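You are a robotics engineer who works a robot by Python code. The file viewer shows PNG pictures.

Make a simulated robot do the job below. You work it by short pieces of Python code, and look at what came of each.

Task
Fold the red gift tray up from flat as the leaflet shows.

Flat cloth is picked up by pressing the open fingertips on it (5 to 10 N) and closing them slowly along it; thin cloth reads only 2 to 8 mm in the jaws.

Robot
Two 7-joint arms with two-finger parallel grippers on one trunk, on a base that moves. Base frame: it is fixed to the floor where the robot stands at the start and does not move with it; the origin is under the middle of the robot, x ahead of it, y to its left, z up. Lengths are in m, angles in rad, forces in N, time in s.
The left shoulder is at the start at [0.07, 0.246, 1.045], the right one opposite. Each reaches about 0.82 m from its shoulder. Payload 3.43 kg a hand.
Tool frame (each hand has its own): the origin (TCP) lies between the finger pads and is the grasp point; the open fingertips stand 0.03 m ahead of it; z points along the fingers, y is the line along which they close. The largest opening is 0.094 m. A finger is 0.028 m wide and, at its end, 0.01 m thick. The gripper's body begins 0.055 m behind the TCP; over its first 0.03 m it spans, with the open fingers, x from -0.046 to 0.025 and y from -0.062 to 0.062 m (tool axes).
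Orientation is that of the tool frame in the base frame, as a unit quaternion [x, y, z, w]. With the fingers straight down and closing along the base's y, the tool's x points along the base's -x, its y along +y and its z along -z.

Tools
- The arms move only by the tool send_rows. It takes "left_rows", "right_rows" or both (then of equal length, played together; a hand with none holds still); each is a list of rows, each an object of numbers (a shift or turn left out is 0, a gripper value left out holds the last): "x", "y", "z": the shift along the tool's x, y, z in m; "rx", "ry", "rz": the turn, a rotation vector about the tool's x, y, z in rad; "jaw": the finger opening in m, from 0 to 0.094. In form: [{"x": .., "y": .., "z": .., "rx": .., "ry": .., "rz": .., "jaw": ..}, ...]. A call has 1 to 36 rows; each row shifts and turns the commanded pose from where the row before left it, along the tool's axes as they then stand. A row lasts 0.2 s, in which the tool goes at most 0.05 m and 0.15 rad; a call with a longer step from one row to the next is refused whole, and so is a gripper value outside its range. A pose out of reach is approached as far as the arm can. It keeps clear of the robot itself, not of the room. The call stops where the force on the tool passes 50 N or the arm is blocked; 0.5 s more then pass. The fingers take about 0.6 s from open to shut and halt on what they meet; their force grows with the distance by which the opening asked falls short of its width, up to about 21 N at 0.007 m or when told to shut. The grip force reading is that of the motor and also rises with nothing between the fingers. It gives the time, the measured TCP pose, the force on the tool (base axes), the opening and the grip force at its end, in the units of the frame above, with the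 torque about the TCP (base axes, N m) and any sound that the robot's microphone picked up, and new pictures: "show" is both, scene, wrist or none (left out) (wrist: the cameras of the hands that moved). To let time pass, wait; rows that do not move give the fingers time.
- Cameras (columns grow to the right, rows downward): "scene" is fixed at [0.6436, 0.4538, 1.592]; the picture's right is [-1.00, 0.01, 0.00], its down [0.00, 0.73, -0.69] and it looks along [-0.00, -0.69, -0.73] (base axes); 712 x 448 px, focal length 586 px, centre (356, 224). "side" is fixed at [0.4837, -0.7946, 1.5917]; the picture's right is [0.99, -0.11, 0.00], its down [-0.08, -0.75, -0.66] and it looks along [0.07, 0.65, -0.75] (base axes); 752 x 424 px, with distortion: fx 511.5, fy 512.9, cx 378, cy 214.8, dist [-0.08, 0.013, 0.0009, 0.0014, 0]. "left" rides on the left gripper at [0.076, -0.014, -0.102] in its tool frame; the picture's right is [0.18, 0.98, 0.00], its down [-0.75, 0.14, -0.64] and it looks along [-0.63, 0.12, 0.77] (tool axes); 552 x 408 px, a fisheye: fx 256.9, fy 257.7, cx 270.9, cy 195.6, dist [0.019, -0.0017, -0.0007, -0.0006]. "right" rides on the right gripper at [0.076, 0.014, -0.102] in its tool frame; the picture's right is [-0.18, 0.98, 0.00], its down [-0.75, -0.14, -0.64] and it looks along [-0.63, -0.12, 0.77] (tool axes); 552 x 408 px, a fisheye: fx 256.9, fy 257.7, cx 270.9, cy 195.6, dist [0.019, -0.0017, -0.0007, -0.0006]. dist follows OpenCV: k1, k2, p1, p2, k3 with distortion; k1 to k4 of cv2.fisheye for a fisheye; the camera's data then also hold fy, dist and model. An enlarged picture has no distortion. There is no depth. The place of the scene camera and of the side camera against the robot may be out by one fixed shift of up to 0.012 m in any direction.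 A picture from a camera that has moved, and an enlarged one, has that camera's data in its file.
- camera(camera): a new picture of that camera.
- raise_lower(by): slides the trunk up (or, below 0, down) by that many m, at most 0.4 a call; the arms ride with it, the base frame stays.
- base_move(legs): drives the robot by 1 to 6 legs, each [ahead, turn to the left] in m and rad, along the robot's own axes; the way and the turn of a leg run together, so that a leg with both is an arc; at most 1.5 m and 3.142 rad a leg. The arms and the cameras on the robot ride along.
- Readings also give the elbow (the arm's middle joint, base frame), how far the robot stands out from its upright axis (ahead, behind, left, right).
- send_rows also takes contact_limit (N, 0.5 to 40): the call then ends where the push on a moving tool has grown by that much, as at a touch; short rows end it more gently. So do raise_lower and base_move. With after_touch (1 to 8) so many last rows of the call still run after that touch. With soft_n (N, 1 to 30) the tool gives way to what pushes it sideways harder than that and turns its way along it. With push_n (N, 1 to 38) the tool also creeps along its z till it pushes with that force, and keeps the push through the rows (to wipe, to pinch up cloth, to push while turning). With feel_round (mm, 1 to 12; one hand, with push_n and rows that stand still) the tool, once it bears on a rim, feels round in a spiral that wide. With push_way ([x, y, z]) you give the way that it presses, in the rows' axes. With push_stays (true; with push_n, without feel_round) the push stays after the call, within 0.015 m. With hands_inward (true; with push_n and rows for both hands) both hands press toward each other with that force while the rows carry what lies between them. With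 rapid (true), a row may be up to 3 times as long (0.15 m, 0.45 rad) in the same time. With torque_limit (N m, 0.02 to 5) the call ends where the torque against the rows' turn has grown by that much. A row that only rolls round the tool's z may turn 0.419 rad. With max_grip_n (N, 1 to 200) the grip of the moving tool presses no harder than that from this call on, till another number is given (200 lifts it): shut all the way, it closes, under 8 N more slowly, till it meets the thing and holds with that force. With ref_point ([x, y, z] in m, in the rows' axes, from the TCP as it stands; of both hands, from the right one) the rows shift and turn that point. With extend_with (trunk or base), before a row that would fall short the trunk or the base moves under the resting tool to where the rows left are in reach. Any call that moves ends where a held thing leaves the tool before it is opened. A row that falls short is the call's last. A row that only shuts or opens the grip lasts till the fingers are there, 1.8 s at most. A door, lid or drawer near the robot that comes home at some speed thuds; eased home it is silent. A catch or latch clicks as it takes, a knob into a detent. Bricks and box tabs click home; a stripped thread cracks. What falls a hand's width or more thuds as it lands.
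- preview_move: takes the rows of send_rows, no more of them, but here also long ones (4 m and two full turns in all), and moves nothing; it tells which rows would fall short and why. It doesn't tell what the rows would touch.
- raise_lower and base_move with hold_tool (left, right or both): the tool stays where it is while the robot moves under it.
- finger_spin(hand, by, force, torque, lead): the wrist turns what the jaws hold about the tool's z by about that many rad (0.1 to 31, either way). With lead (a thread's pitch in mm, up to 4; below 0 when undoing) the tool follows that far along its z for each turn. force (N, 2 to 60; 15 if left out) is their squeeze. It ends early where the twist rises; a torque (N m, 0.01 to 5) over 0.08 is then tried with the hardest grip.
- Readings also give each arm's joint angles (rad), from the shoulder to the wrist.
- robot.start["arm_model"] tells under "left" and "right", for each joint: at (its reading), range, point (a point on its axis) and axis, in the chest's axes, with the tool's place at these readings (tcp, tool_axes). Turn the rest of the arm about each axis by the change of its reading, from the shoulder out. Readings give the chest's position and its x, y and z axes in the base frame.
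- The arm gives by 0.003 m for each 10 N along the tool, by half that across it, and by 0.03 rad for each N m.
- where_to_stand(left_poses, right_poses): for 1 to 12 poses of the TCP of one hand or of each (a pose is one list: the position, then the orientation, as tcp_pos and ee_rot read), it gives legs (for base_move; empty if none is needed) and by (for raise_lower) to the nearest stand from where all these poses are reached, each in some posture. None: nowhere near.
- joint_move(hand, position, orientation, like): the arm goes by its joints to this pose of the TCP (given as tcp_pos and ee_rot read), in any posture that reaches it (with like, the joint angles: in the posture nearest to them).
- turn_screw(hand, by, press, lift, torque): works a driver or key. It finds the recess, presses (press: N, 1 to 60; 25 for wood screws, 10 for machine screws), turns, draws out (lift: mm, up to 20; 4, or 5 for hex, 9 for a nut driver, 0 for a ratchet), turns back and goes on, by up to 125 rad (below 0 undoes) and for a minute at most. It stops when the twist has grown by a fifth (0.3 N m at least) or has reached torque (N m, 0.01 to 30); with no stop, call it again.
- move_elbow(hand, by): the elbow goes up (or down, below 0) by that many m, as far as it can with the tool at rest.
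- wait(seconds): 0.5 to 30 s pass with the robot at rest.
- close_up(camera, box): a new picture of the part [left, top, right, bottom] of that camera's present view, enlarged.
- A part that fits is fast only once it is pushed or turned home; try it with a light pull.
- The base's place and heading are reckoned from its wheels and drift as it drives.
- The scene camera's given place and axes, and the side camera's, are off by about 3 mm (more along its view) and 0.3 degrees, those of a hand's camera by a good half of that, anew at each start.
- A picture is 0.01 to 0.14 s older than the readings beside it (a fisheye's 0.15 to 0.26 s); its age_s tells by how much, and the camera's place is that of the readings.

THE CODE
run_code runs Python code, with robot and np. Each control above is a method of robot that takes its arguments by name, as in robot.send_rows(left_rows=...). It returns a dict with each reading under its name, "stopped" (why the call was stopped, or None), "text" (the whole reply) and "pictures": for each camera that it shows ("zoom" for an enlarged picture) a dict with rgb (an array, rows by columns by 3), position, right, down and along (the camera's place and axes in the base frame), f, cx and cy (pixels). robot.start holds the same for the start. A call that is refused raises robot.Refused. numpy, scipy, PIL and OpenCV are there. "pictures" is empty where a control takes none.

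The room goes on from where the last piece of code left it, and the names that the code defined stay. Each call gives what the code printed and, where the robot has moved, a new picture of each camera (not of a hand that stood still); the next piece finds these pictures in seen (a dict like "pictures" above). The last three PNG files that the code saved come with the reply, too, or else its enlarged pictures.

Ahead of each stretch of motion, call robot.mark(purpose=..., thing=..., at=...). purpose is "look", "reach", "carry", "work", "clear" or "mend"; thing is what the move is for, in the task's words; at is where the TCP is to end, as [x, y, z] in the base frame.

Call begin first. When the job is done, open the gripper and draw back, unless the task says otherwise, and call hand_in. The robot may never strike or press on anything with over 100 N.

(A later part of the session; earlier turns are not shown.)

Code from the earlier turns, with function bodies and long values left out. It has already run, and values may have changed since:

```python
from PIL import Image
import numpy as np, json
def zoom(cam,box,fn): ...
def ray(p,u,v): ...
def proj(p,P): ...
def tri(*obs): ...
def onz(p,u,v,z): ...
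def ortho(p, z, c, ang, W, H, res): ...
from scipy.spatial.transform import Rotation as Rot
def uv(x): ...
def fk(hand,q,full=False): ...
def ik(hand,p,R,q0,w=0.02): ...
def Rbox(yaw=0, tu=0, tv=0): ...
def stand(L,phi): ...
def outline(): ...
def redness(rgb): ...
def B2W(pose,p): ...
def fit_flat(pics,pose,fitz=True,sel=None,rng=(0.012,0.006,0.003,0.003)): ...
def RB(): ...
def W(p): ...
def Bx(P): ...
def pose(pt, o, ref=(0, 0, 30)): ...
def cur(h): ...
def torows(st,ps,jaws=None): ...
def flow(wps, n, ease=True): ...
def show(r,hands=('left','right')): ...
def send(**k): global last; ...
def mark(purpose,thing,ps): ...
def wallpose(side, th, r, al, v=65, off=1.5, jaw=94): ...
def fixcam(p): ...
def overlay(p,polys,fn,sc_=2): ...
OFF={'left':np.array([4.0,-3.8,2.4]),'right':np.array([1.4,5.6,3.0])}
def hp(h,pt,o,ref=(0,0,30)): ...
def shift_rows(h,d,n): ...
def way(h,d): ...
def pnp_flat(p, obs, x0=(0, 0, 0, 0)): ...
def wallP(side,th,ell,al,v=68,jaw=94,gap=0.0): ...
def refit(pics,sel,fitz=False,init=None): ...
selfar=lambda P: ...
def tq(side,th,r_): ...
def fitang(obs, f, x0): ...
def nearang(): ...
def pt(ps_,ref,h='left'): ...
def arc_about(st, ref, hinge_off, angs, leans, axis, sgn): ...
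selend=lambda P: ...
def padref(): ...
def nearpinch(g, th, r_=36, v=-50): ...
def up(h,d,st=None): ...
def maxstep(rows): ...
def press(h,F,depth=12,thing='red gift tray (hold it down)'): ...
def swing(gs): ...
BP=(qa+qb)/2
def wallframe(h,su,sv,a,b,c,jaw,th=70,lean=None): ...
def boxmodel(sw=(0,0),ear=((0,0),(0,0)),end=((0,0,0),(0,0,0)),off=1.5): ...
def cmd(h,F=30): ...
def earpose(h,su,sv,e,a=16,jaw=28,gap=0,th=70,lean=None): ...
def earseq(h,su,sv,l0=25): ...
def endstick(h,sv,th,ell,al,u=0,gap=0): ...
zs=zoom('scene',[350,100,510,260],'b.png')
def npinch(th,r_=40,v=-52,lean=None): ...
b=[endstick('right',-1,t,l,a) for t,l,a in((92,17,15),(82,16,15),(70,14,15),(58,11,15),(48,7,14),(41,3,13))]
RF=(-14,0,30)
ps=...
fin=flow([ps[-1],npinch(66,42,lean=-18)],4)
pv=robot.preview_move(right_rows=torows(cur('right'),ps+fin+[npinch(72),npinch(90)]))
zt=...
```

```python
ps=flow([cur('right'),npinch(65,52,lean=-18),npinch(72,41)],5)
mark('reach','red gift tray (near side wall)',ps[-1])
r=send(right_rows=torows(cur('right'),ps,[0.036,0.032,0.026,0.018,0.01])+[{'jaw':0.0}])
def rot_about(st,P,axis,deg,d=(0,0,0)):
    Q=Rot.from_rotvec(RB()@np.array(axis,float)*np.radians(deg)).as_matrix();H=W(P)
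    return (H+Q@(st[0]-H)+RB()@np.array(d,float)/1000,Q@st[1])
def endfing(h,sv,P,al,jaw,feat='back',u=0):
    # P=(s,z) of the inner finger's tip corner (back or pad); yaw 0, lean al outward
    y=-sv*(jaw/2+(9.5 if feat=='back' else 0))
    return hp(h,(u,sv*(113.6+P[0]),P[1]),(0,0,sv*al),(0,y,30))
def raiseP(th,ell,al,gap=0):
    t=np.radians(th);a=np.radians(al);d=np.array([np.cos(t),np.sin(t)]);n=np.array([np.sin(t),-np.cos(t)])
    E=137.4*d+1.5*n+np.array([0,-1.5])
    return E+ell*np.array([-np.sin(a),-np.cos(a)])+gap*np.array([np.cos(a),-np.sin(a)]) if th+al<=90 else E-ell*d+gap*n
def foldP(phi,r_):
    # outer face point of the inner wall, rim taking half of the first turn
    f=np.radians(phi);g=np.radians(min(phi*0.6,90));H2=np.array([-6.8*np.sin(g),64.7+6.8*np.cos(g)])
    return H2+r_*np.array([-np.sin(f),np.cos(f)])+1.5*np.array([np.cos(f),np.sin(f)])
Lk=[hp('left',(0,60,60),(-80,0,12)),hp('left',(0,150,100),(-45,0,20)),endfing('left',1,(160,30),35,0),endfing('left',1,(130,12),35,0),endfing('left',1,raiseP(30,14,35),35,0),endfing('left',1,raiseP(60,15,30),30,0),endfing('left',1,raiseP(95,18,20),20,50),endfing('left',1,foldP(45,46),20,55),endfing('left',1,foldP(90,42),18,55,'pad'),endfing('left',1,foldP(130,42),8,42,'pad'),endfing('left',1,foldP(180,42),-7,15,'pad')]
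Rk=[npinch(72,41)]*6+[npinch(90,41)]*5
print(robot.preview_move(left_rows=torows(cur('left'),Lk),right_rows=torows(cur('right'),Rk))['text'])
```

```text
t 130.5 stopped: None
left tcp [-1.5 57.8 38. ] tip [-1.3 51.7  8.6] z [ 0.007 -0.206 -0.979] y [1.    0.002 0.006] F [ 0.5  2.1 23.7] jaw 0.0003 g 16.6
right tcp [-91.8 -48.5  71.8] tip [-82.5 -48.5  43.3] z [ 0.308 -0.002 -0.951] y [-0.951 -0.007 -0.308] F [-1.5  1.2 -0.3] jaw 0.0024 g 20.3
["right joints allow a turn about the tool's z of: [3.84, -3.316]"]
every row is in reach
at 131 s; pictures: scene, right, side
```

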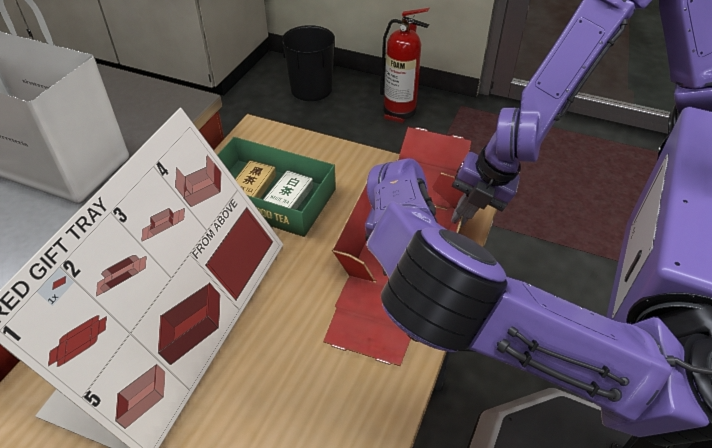

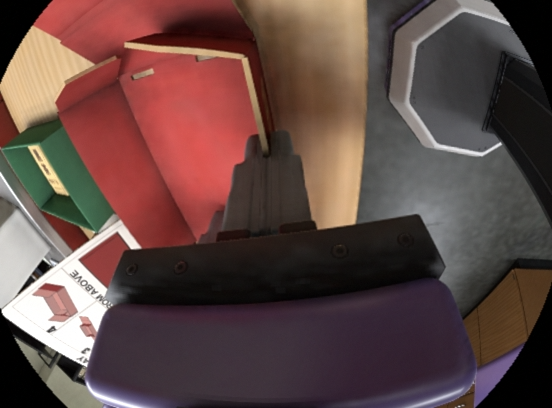

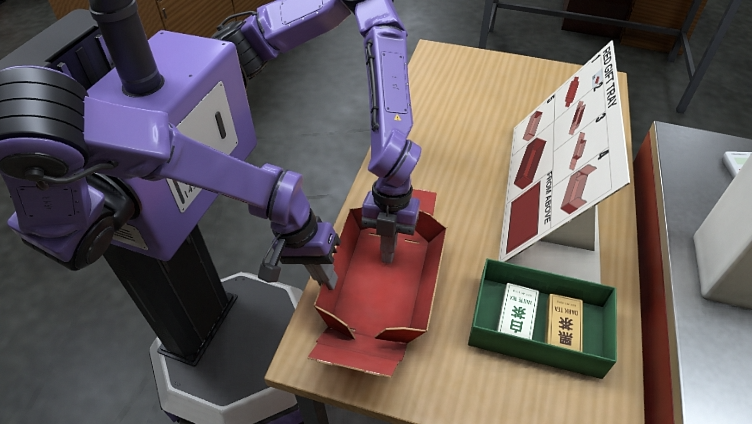

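```python
Rflat=cur('right')
st=up('left',(0,0,-6.5))
n=19
Lp=flow([st,up('left',(0,0,14)),hp('left',(0,62,75),(-78,0,13)),hp('left',(0,150,100),(-45,0,20)),endfing('left',1,(140,62),31,0),endfing('left',1,(152,17),35,0)],n)
# (the fourth waypoint turns toward yaw 0 on the way)
g=[0]*11+[0.3,1,2,3,4,4.7,5,5]
Rp=[rot_about(Rflat,(0,-113.6,-3),(1,0,0),a,(-2.0*min(1,i/2),0,1.2*min(1,i/2)+0.3*a)) for i,a in enumerate(g)]
for p in Lp: print(pt(p,(0,0,30)).round(0))
lr=torows(st,Lp);rr=torows(cur('right'),Rp)
pv=robot.preview_move(left_rows=lr,right_rows=rr);print(pv['text'],maxstep(lr))
if 'every row' in pv['text'] and maxstep(lr)[1]<0.15:
    mark('reach','red gift tray (left end wall)',Lp[-1])
    r=send(left_rows=lr,right_rows=rr)
    print(pt(cur('left'),(0,-9.5,30)))
    zs=zoom('scene',[300,240,470,390],'b.png');zd=zoom('side',[320,130,480,260],'a.png')
```

```text
[ 0. 56. 10.]
[ 0. 56. 30.]
[ 0. 58. 56.]
[ 0. 62. 75.]
[-0. 69. 82.]
[-0. 84. 89.]
[ -0. 104.  95.]
[ -0. 126.  98.]
[ -0. 148. 100.]
[ -0. 166.  99.]
[ -0. 185.  97.]
[ -1. 203.  92.]
[ -1. 220.  86.]
[ -0. 235.  78.]
[ -0. 248.  70.]
[ -0. 258.  61.]
[  0. 266.  49.]
[  0. 270.  28.]
[  0. 273.  12.]
every row is in reach (np.float64(0.0256), np.float64(0.126))
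t 135.5 stopped: None
left tcp [ -1.5 288.2  35.3] tip [ -1.7 271.   10.7] z [-0.005 -0.575 -0.818] y [-0.005  0.818 -0.575] F [-0.7 -0.8 -0.2] jaw 0.0003 g 16.2
right tcp [-92.4 -57.2  79. ] tip [-83.1 -54.7  50.6] z [ 0.31   0.084 -0.947] y [-0.951  0.018 -0.309] F [ 0.3  0.2 -0.8] jaw 0.0021 g 20.7
["left joints allow a turn about the tool's z of: [3.84, -3.491]", "right joints allow a turn about the tool's z of: [3.84, -3.316]"]
[ -0.1088 267.2144   9.9049]
at 135 s; pictures: scene, right, left, side, b.png, a.png
```

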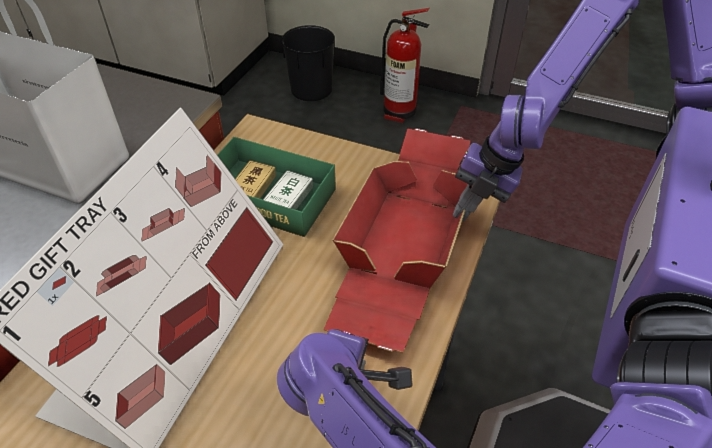

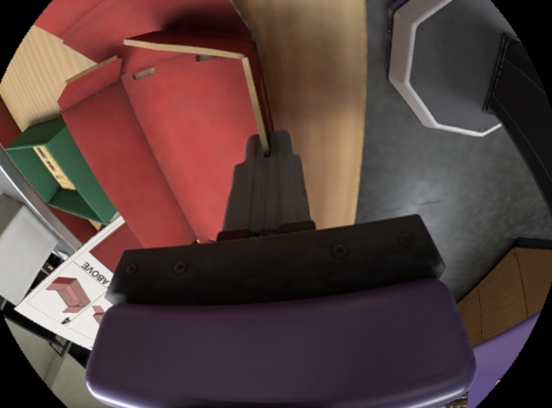

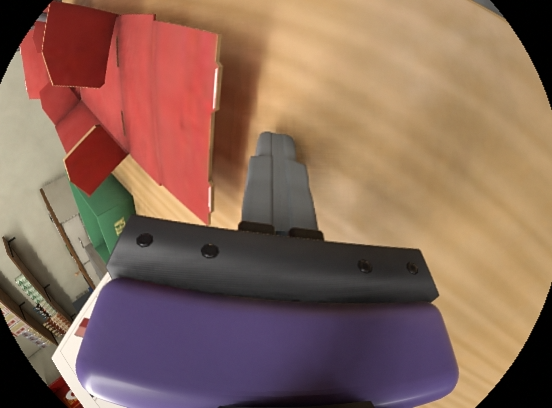

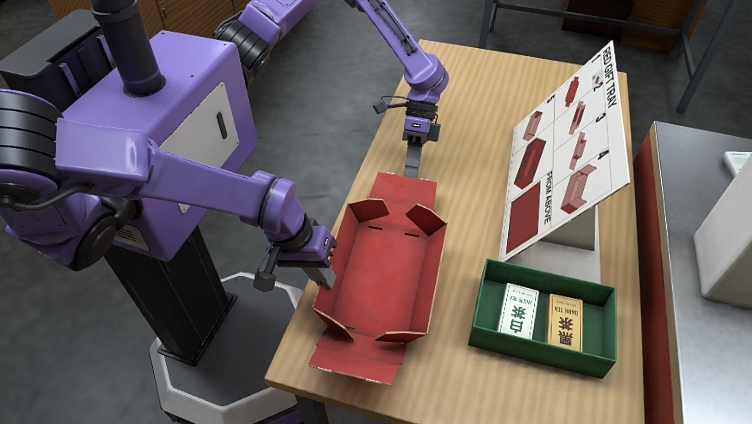

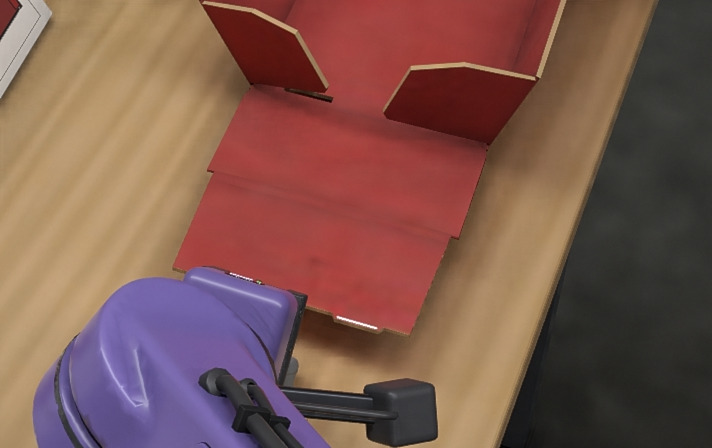

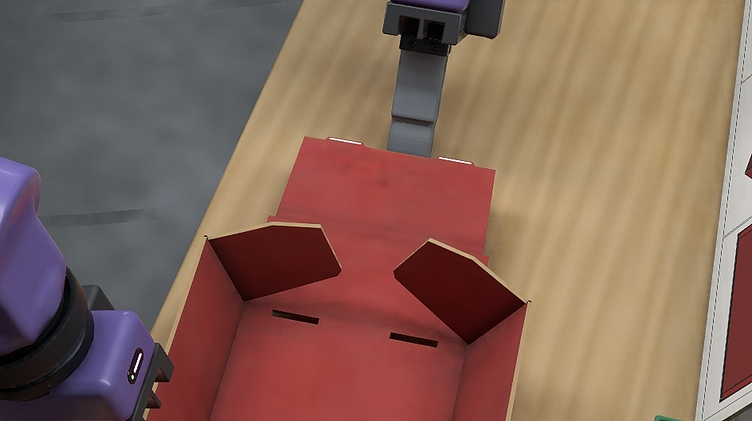

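```python
fs=fixcam(zs);fd=fixcam(zd)
for a,b in(((304,137),(412,329)),((495,170),(174,267)),((269,216),(458,236))):
    X,e=tri((fd,*a),(fs,*b));print(Bx(X).round(1),np.round(e,4))
pl=robot.camera(camera='left')['pictures']['left']
zl=zoom('left',[140,10,320,240],'a.png')
p,R=cur('left')
for ref in ((-14,-9.5,30),(14,-9.5,30),(-14,-14,2),(14,-14,2)): print(ref,proj(fd,p+R@np.array(ref)/1000-RB()@OFF['left']/1000*[1,1,0]-[0,0,0.0063]).round(1))
Image.fromarray(zd['rgb'][0:200,330:500]).resize((850,1000),Image.BICUBIC).save('b.png')
```

```text
[-66.8 245.1  37.7] [0.0001 0.0001]
[ 60.5 248.9  33.2] [0.0007 0.0007]
[-73.1 177.8  29.1] [0.0003 0.0003]
(-14, -9.5, 30) [[427.4 164.3]]
(14, -9.5, 30) [[386.9 157.2]]
(-14, -14, 2) [[433.3 124.6]]
(14, -14, 2) [[392.3 117.6]]
at 135 s; pictures: a.png, b.png
```

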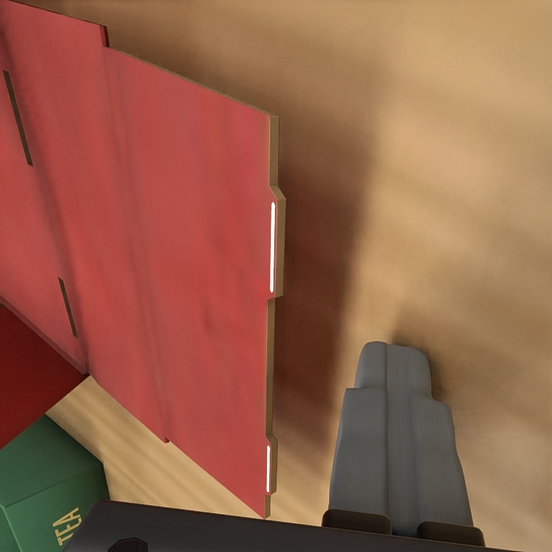

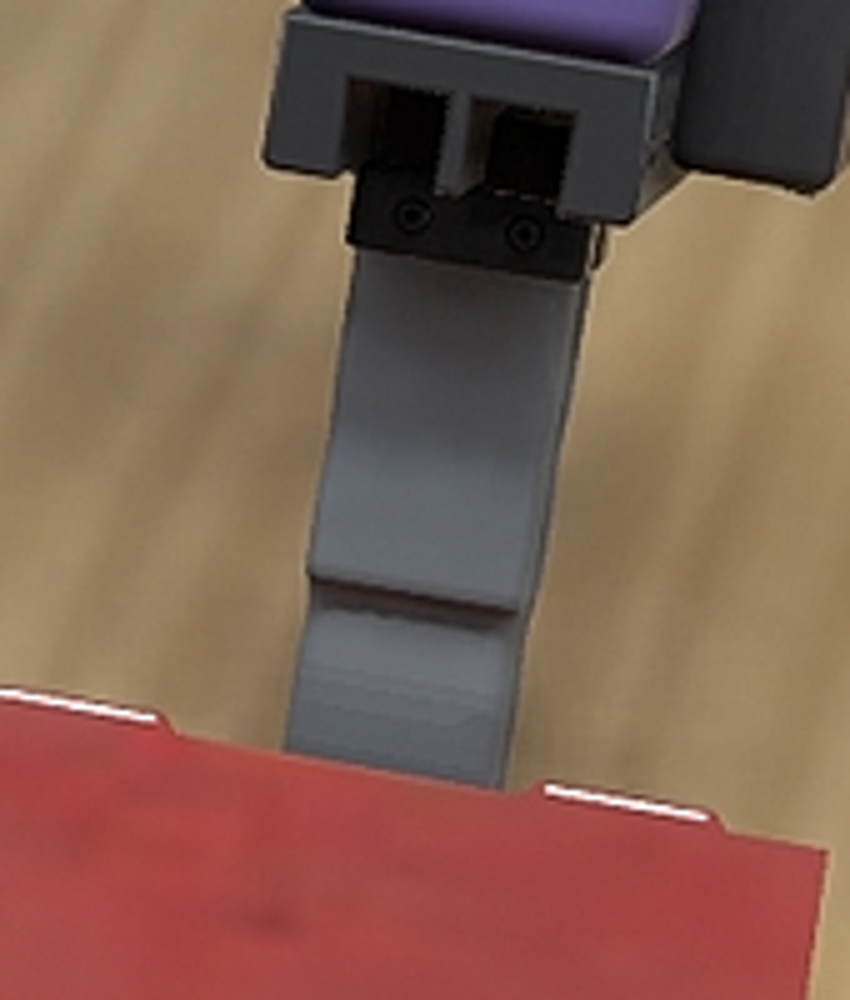

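```python
ps=flow([cur('left'),endfing('left',1,(238.5-113.6,18),35,0,u=-2)],4)
mark('reach','red gift tray (left end wall)',ps[-1])
r=send(left_rows=torows(cur('left'),ps))
Rp=[rot_about(Rflat,(0,-113.6,-3),(1,0,0),a,(0,0,dz)) for a,dz in((4.3,1.5),(3,1),(1.6,0.5),(0.5,0),(0,-1))]
mark('carry','red gift tray (set it flat)',Rp[-1])
r=send(right_rows=torows(cur('right'),Rp))
r=send(right_rows=[{}]*5,push_n=16,push_way=way('right',(0,0,-1)),push_stays=True)
print(pt(cur('left'),(0,-9.5,30)))
zs=zoom('scene',[300,200,490,390],'b.png');overlay(zs,boxmodel((72,62),((72,70),(70,71)),((39,0,0),(10,3,3))),'b.png')
zl=zoom('left',[140,10,320,240],'a.png')
```

```text
t 136.8 stopped: None
left tcp [ -3.2 259.7  45.7] tip [ -3.2 242.6  21. ] z [ 0.001 -0.57  -0.822] y [-0.002  0.822 -0.57 ] F [1.3 3.5 0.7] jaw 0.0003 g 16.4
right tcp [-92.7 -58.7  81.5] tip [-83.4 -56.3  53.1] z [ 0.309  0.079 -0.948] y [-0.951  0.02  -0.309] F [-0.6 -2.7 -0.7] jaw 0.0021 g 20.4
["left joints allow a turn about the tool's z of: [3.84, -3.491]"]
t 138.3 stopped: None
left tcp [ -4.1 260.8  46.2] tip [ -4.  243.6  21.6] z [ 0.003 -0.571 -0.821] y [-0.001  0.821 -0.571] F [1.3 2.7 0.3] jaw 0.0003 g 16.2
right tcp [-92.8 -47.7  71.2] tip [-83.7 -47.8  42.6] z [ 0.305 -0.005 -0.952] y [-0.952 -0.001 -0.305] F [-2.  -4.4  6.2] jaw 0.0021 g 20.5
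["right joints allow a turn about the tool's z of: [3.665, -3.316]"]
t 139.4 stopped: None
left tcp [ -4.8 259.8  45.7] tip [ -4.7 242.6  21.1] z [ 0.003 -0.571 -0.821] y [ 0.001  0.821 -0.571] F [ 1.6  1.8 -0.2] jaw 0.0003 g 17.2
right tcp [-94.8 -47.4  70.7] tip [-85.4 -47.5  42.2] z [ 0.314 -0.002 -0.949] y [-0.949 -0.002 -0.314] F [-2.9 -5.2 15.8] jaw 0.0021 g 21.3
["right joints allow a turn about the tool's z of: [3.84, -3.316]"]
[ -3.2251 238.8213  20.196 ]
at 139 s; pictures: scene, right, left, side, b.png, a.png
```

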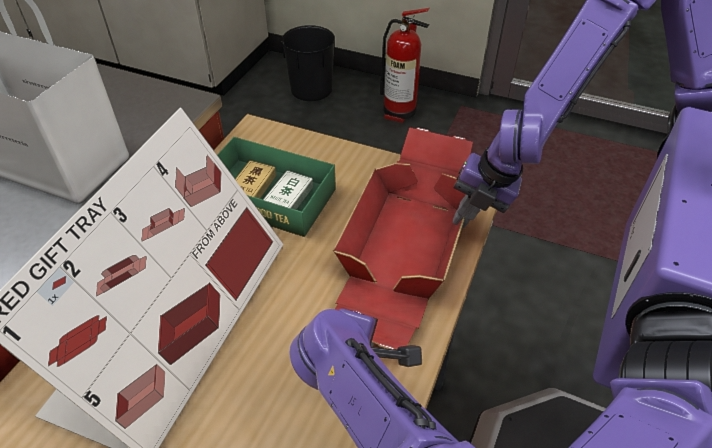

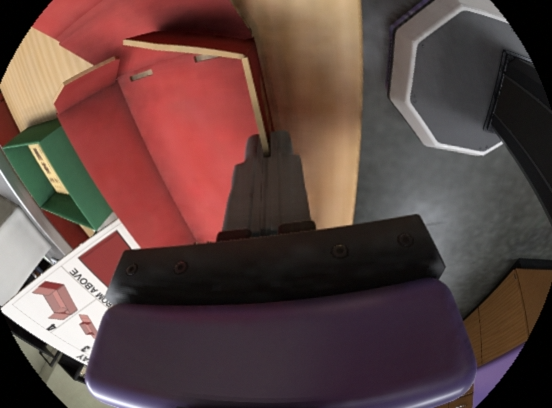

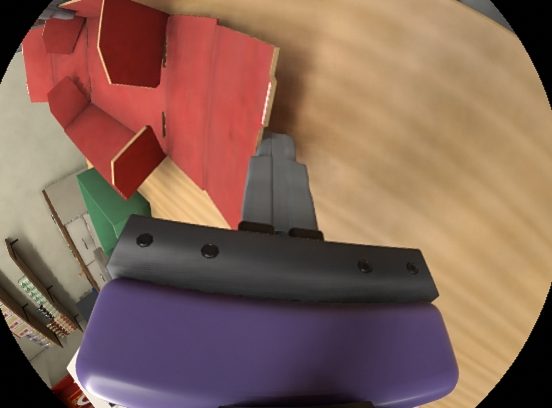

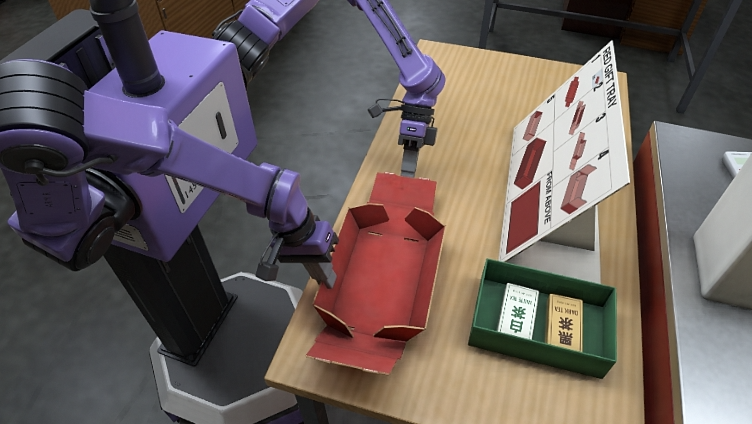

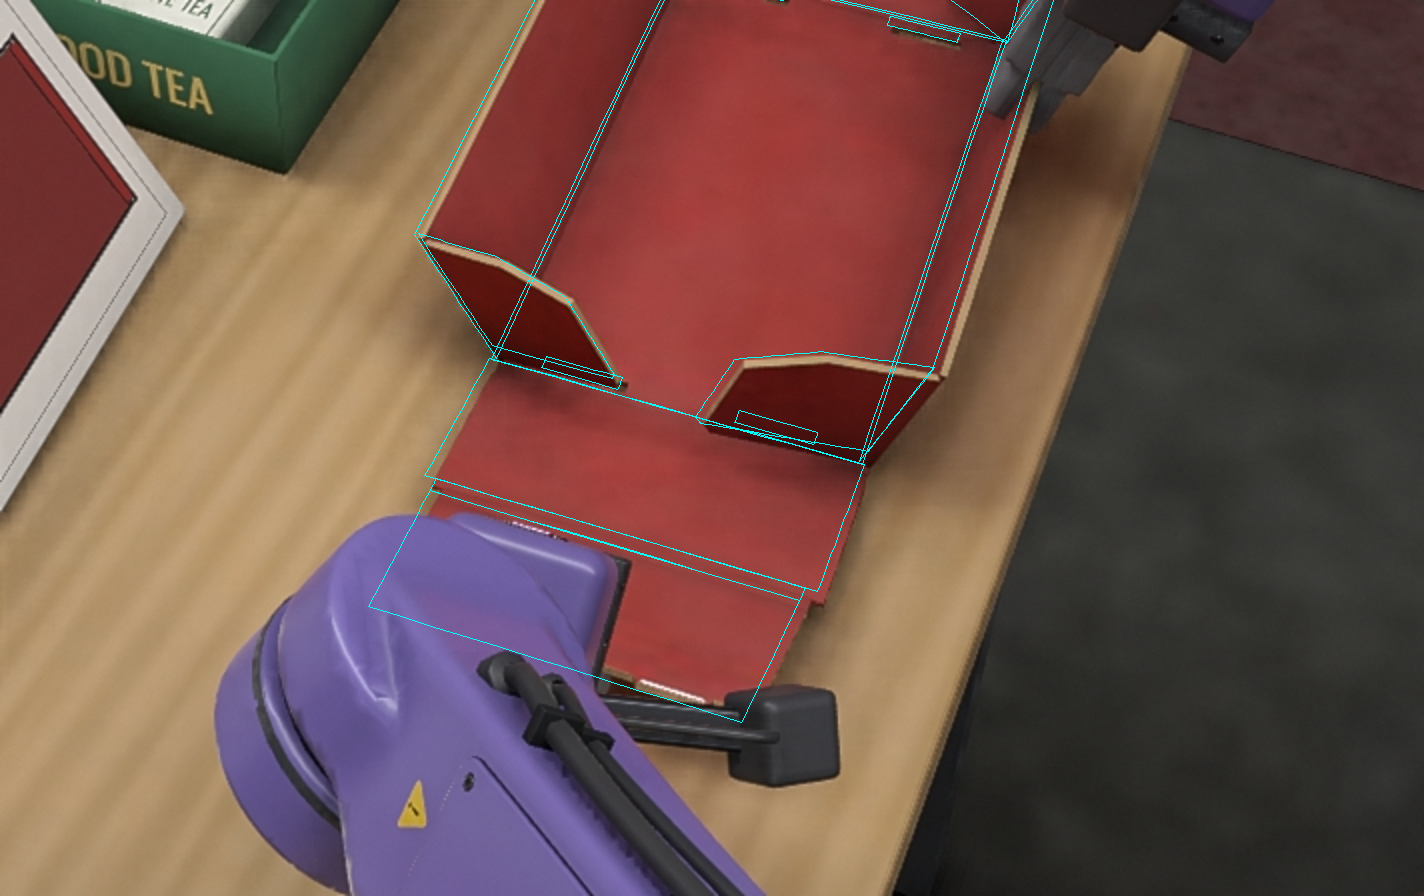

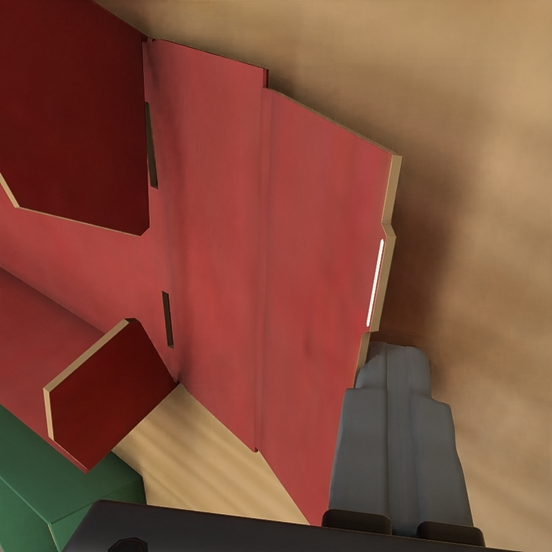

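```python
BP=np.r_[W((-2,0.5,0))[:2],BP[2],BP[3]]
seq=[(19,17,35,0),(26,16,35,0),(35,16,35,0),(45,16,35,0),(55,16,33,0),(65,17,30,10),(74,18,27,26),(81,18,24,40)]
ps=[endfing('left',1,raiseP(t,l,a),a,j) for t,l,a,j in seq]
print(maxstep(torows(cur('left'),ps)))
mark('work','red gift tray (raise left end wall)',ps[-1])
r=send(left_rows=torows(cur('left'),ps,[0,0,0,0,0,0,0.018,0.04]))
zs=zoom('scene',[300,170,490,360],'b.png');overlay(zs,boxmodel((72,62),((72,75),(70,75)),((39,0,0),(71,9,9))),'b.png')
zd=zoom('side',[320,130,480,280],'a.png');overlay(zd,boxmodel((72,62),((72,75),(70,75)),((39,0,0),(71,9,9))),'a.png')
```

```text
(np.float64(0.0245), np.float64(0.052))
t 142.3 stopped: None
left tcp [ -0.6 169.3 138.1] tip [ -0.6 157.  110.8] z [-0.    -0.411 -0.912] y [-0.002  0.912 -0.411] F [-0.9 -0.   0.9] jaw 0.04 g 0.1
right tcp [-92.5 -47.5  70.7] tip [-83.  -47.6  42.2] z [ 0.316 -0.004 -0.949] y [-0.949 -0.001 -0.316] F [-1.6 -3.4 14.4] jaw 0.0021 g 21.2
["left joints allow a turn about the tool's z of: [4.538, -2.967]"]
at 142 s; pictures: scene, left, side, b.png, a.png
```

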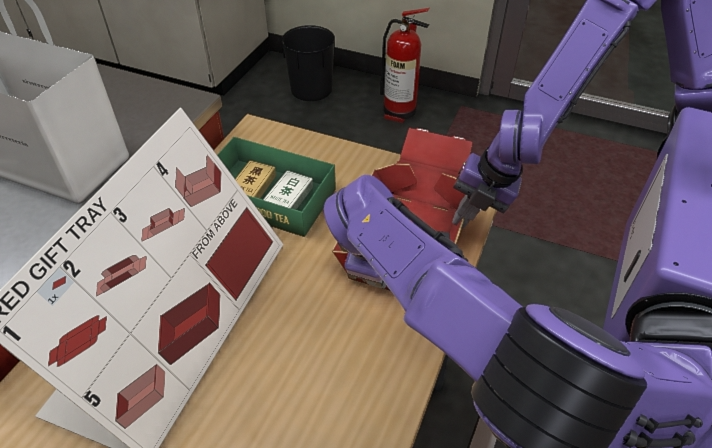

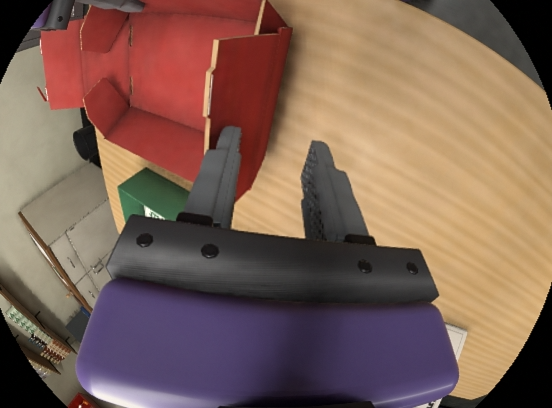

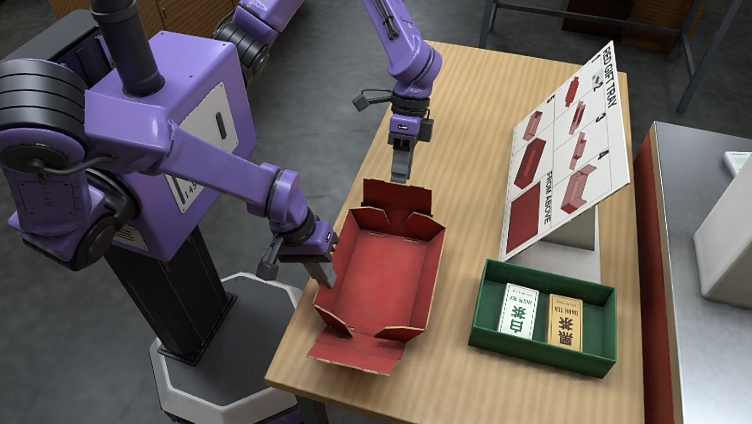

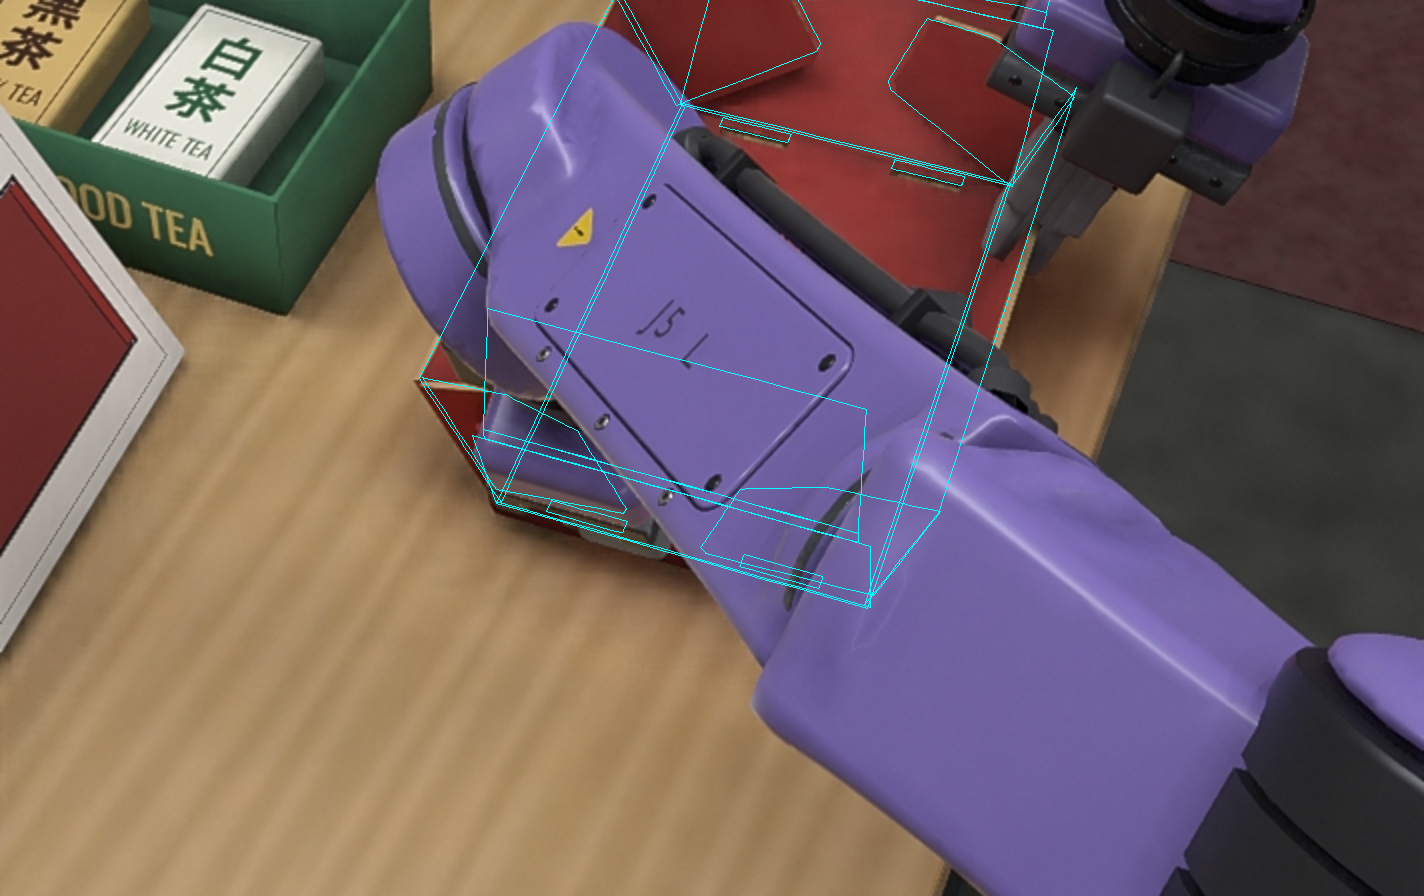

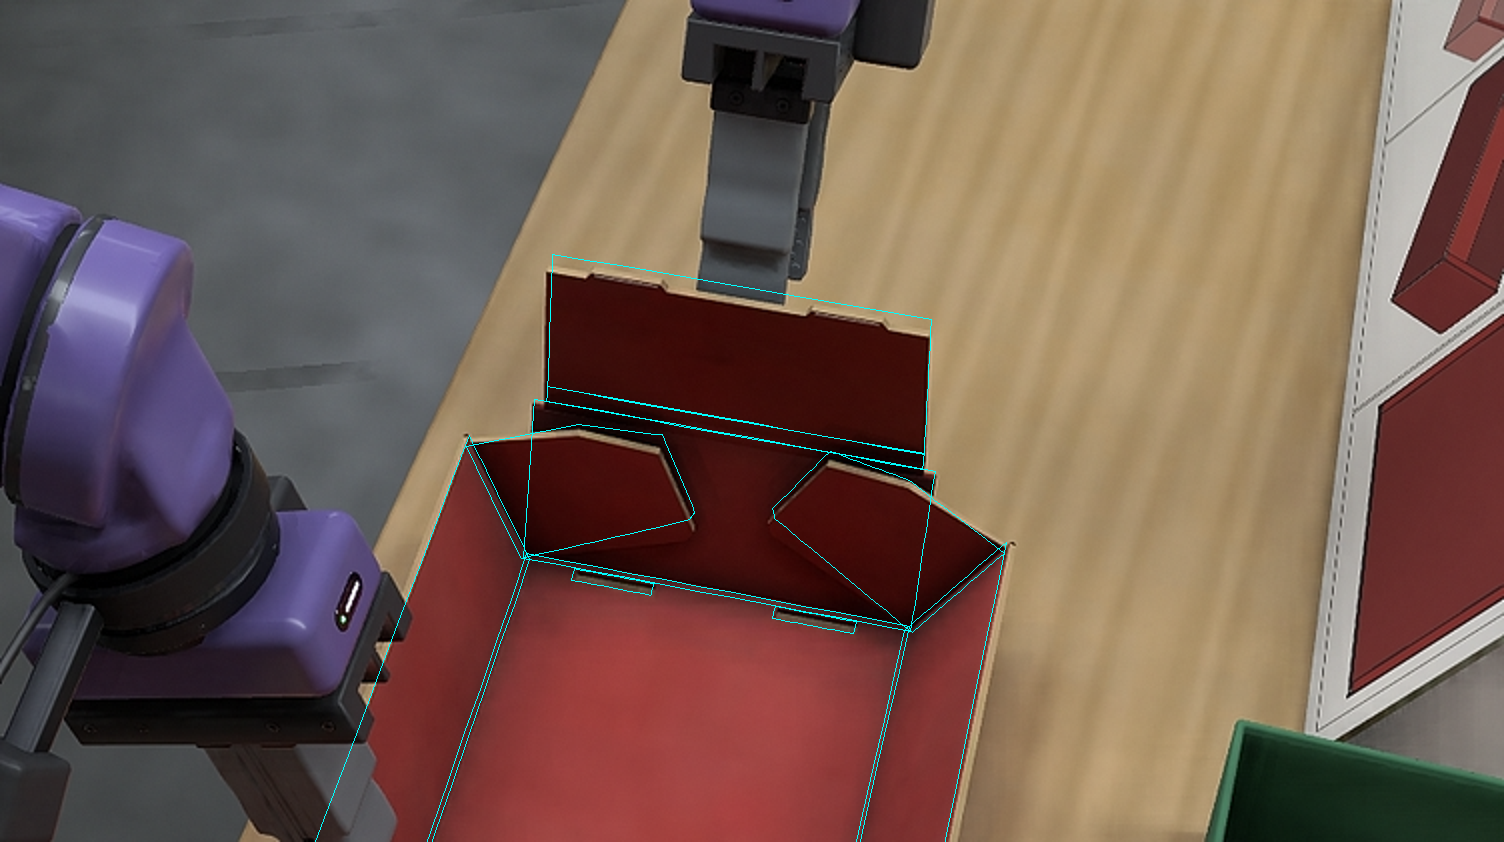

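```python
st=cur('right')
Hh=Bx(st[0]+st[1][:,2]*0.071);print(Hh)
ps=[rot_about(st,Hh,(0,1,0),a) for a in (2,6,10,14,17,18)]
print((RB().T@ps[-1][1])[:,2],Bx(ps[-1][0]))
mark('work','red gift tray (stand near side wall upright)',ps[-1])
r=send(right_rows=torows(st,ps)+[{}],push_n=16,push_way=way('right',(0.1,0,-1)),push_stays=True)
zd=zoom('side',[300,150,480,400],'a.png');overlay(zd,boxmodel((90,62),((85,85),(70,75)),((39,0,0),(73,10,10))),'a.png')
```

```text
[-70.0542 -47.7335   3.3272]
[ 0.0068 -0.0035 -1.    ] [-70.5403 -47.4827  74.3251]
t 144.0 stopped: None
left tcp [ -0.3 169.2 138.1] tip [ -0.3 156.9 110.8] z [-0.    -0.411 -0.912] y [-0.002  0.912 -0.411] F [ 0.8 -0.1  0.1] jaw 0.04 g 0.0
right tcp [-67.9 -47.7  73.8] tip [-67.7 -47.9  43.8] z [ 0.007 -0.005 -1.   ] y [-1.    -0.001 -0.007] F [-3.  -4.8 19.4] jaw 0.0021 g 21.8
["right joints allow a turn about the tool's z of: [2.793, -3.84]"]
at 144 s; pictures: scene, right, side, a.png
```

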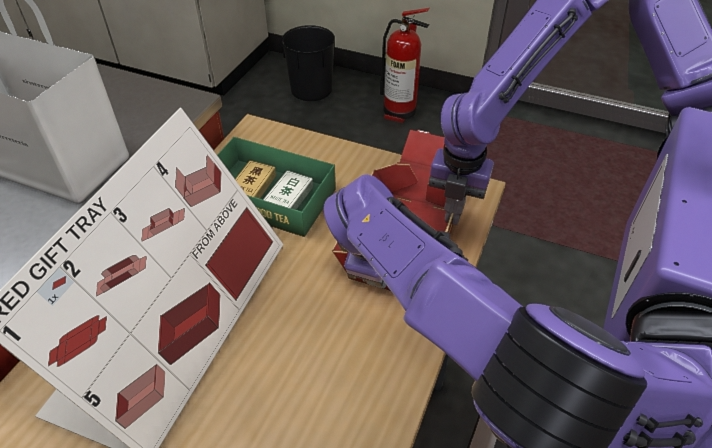

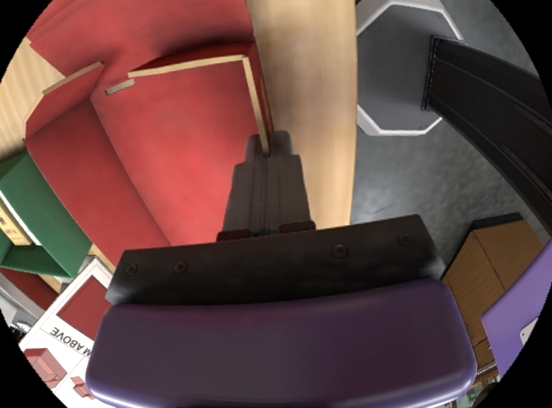

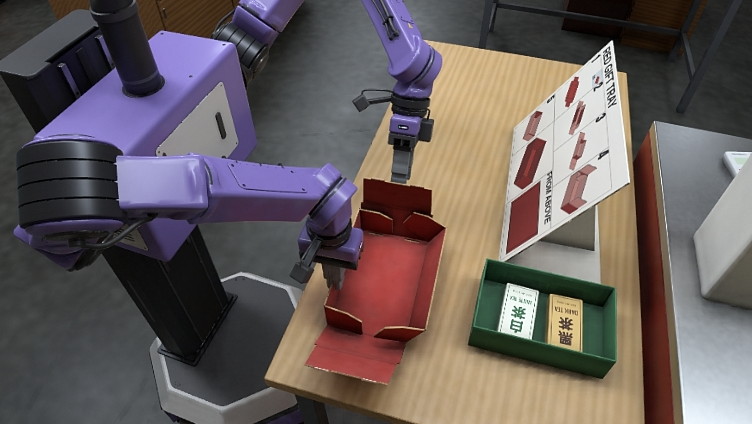

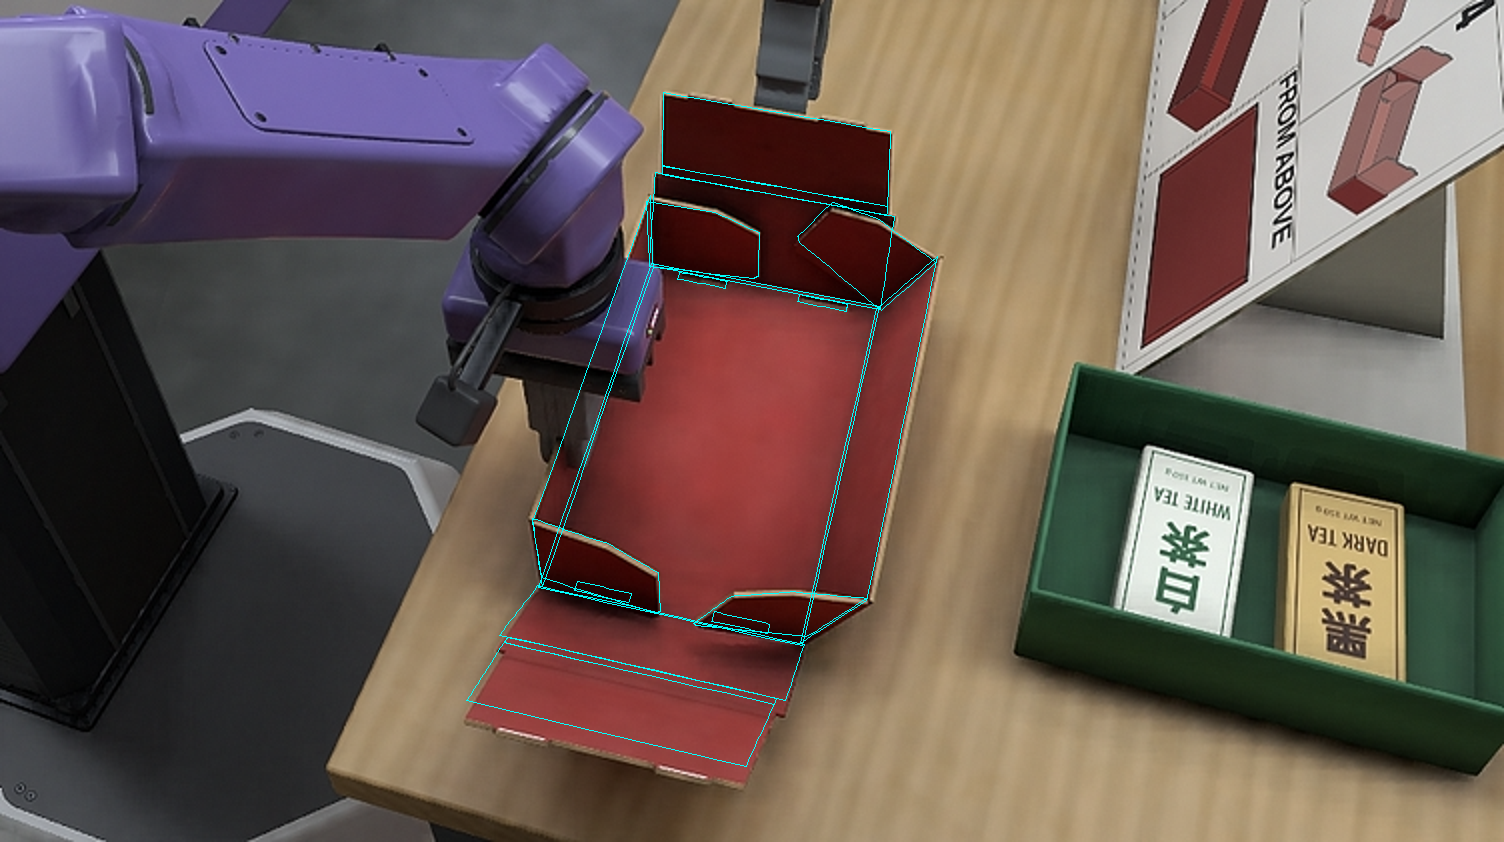

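```python
Ps=[((9,117.5),22,46),((-5,118),20,52),(foldP(18,49),20,55),(foldP(32,50),20,55),(foldP(45,50),20,55),(foldP(56,50),20,55)]
ps=[endfing('left',1,P,a,j) for P,a,j in Ps]
print([np.round(P[0],0) for P in Ps])
mark('work','red gift tray (fold left inner wall over)',ps[-1])
r=send(left_rows=torows(cur('left'),ps,[0.04,0.048,0.055,0.055,0.055,0.055])+[{}])
zd=zoom('side',[330,160,470,280],'a.png');overlay(zd,boxmodel((90,68),((85,90),(70,90)),((31,0,0),(90,34,22))),'a.png')
zl=zoom('left',[130,0,370,240],'b.png')
```

```text
[array([  9., 118.]), array([ -5, 118]), array([-15., 118.]), array([-27., 114.]), array([-37., 107.]), array([-44., 100.])]
t 145.6 stopped: None
left tcp [ -0.7 110.9 121.8] tip [ -0.8 100.6  93.6] z [-0.004 -0.343 -0.939] y [ 0.003  0.939 -0.343] F [-0.8  4.2  0.6] jaw 0.0547 g 0.2
right tcp [-67.6 -47.7  73.7] tip [-67.4 -47.8  43.7] z [ 0.005 -0.003 -1.   ] y [-1.    -0.001 -0.005] F [-2.6 -4.7 16.8] jaw 0.0021 g 21.0
["left joints allow a turn about the tool's z of: [4.712, -2.793]"]
at 146 s; pictures: scene, left, side, a.png, b.png
```

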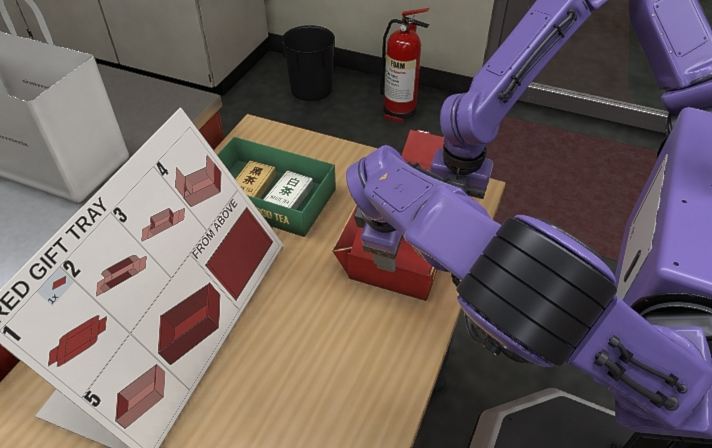

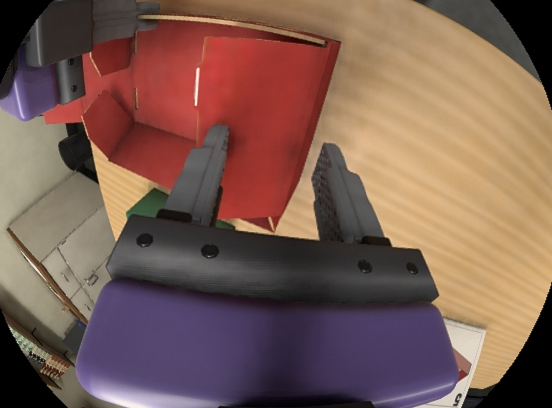

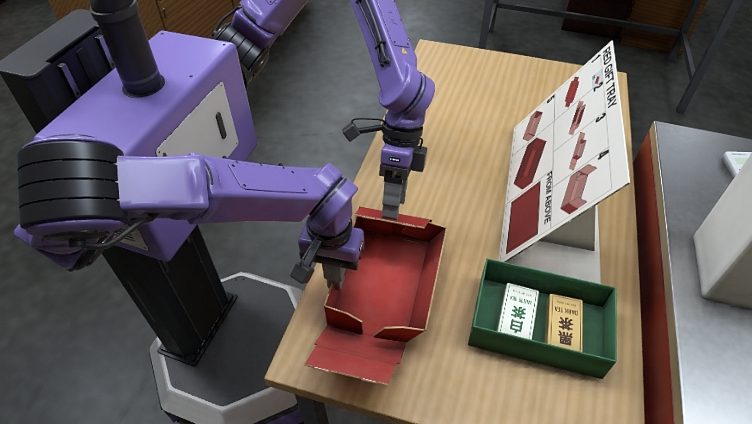

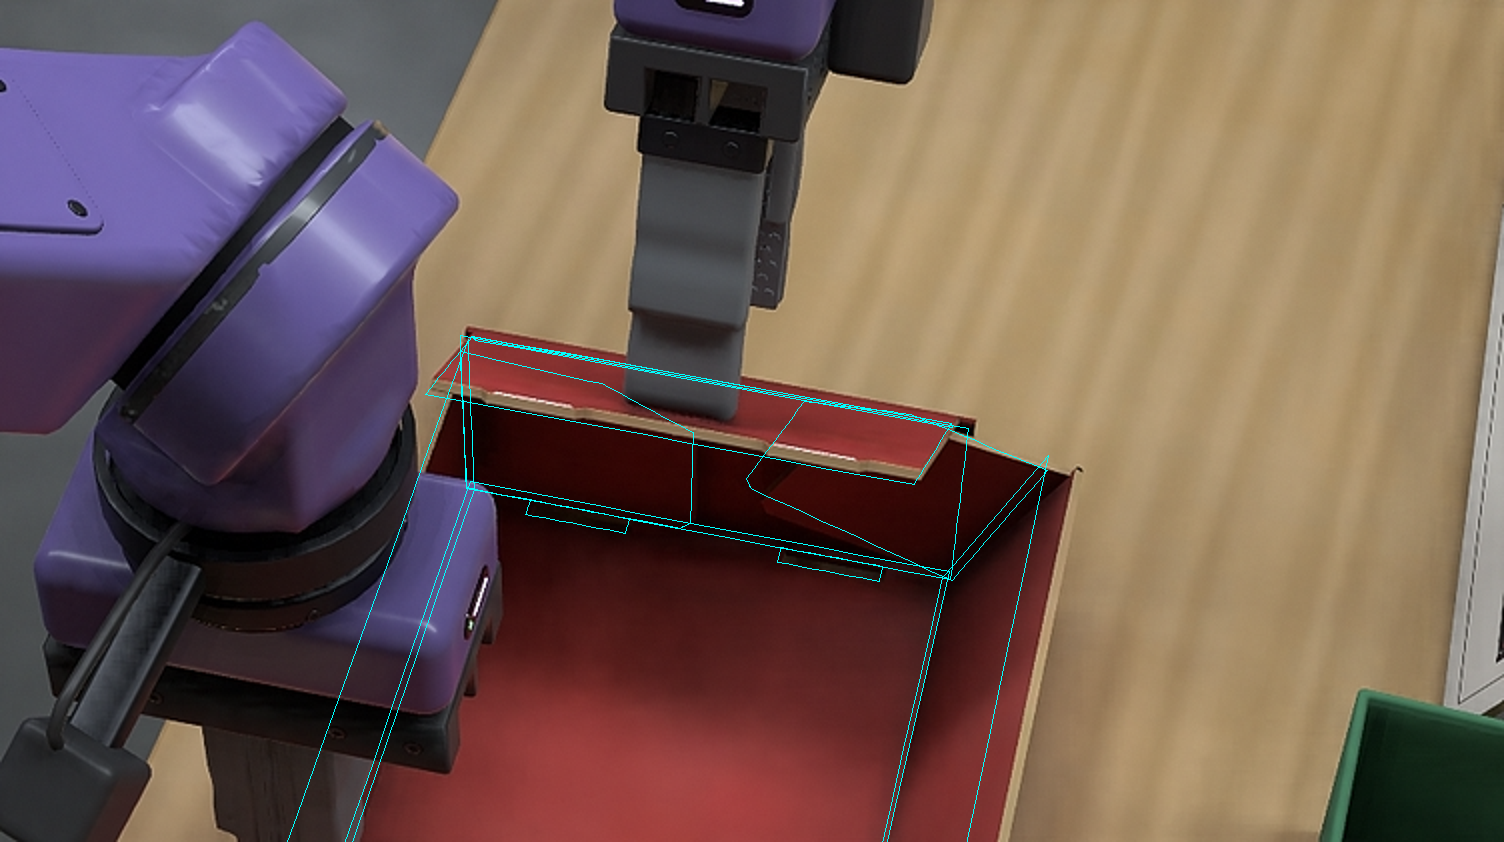

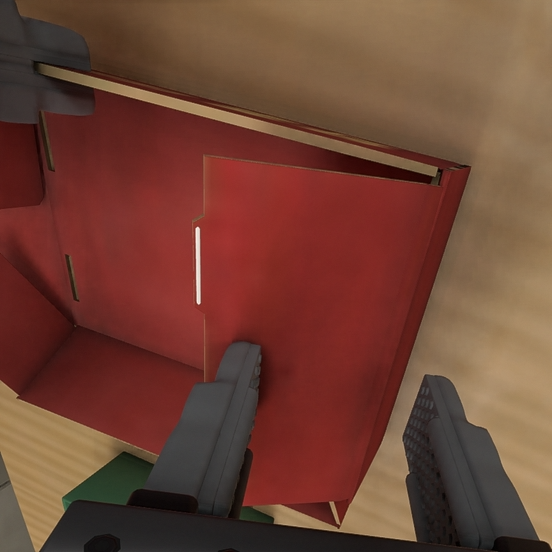

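```python
ps=[endfing('left',1,foldP(68,50),20,55),endfing('left',1,foldP(80,41),20,55,'pad'),endfing('left',1,foldP(92,41),19,55,'pad'),endfing('left',1,foldP(104,41),18,54,'pad')]
mark('work','red gift tray (fold left inner wall over)',ps[-1])
r=send(left_rows=torows(cur('left'),ps)+[{}])
zd=zoom('side',[330,160,470,280],'a.png');overlay(zd,boxmodel((90,72),((85,90),(70,95)),((31,0,0),(90,62,42))),'a.png')
zl=zoom('left',[130,0,370,240],'b.png')
zs=zoom('scene',[320,220,450,320],'c.png')
```

```text
t 147.0 stopped: None
left tcp [ -1.3 102.7 100.8] tip [-1.  92.4 72.6] z [ 0.009 -0.342 -0.94 ] y [-0.001  0.94  -0.342] F [-1.6 15.3 34.7] jaw 0.0544 g 0.0
right tcp [-68.2 -47.6  73.7] tip [-67.8 -47.8  43.7] z [ 0.013 -0.006 -1.   ] y [-1.    -0.001 -0.013] F [ 1.4 -7.  16.6] jaw 0.0021 g 20.8
["left joints allow a turn about the tool's z of: [4.712, -2.793]"]
at 147 s; pictures: scene, left, side, a.png, b.png, c.png
```

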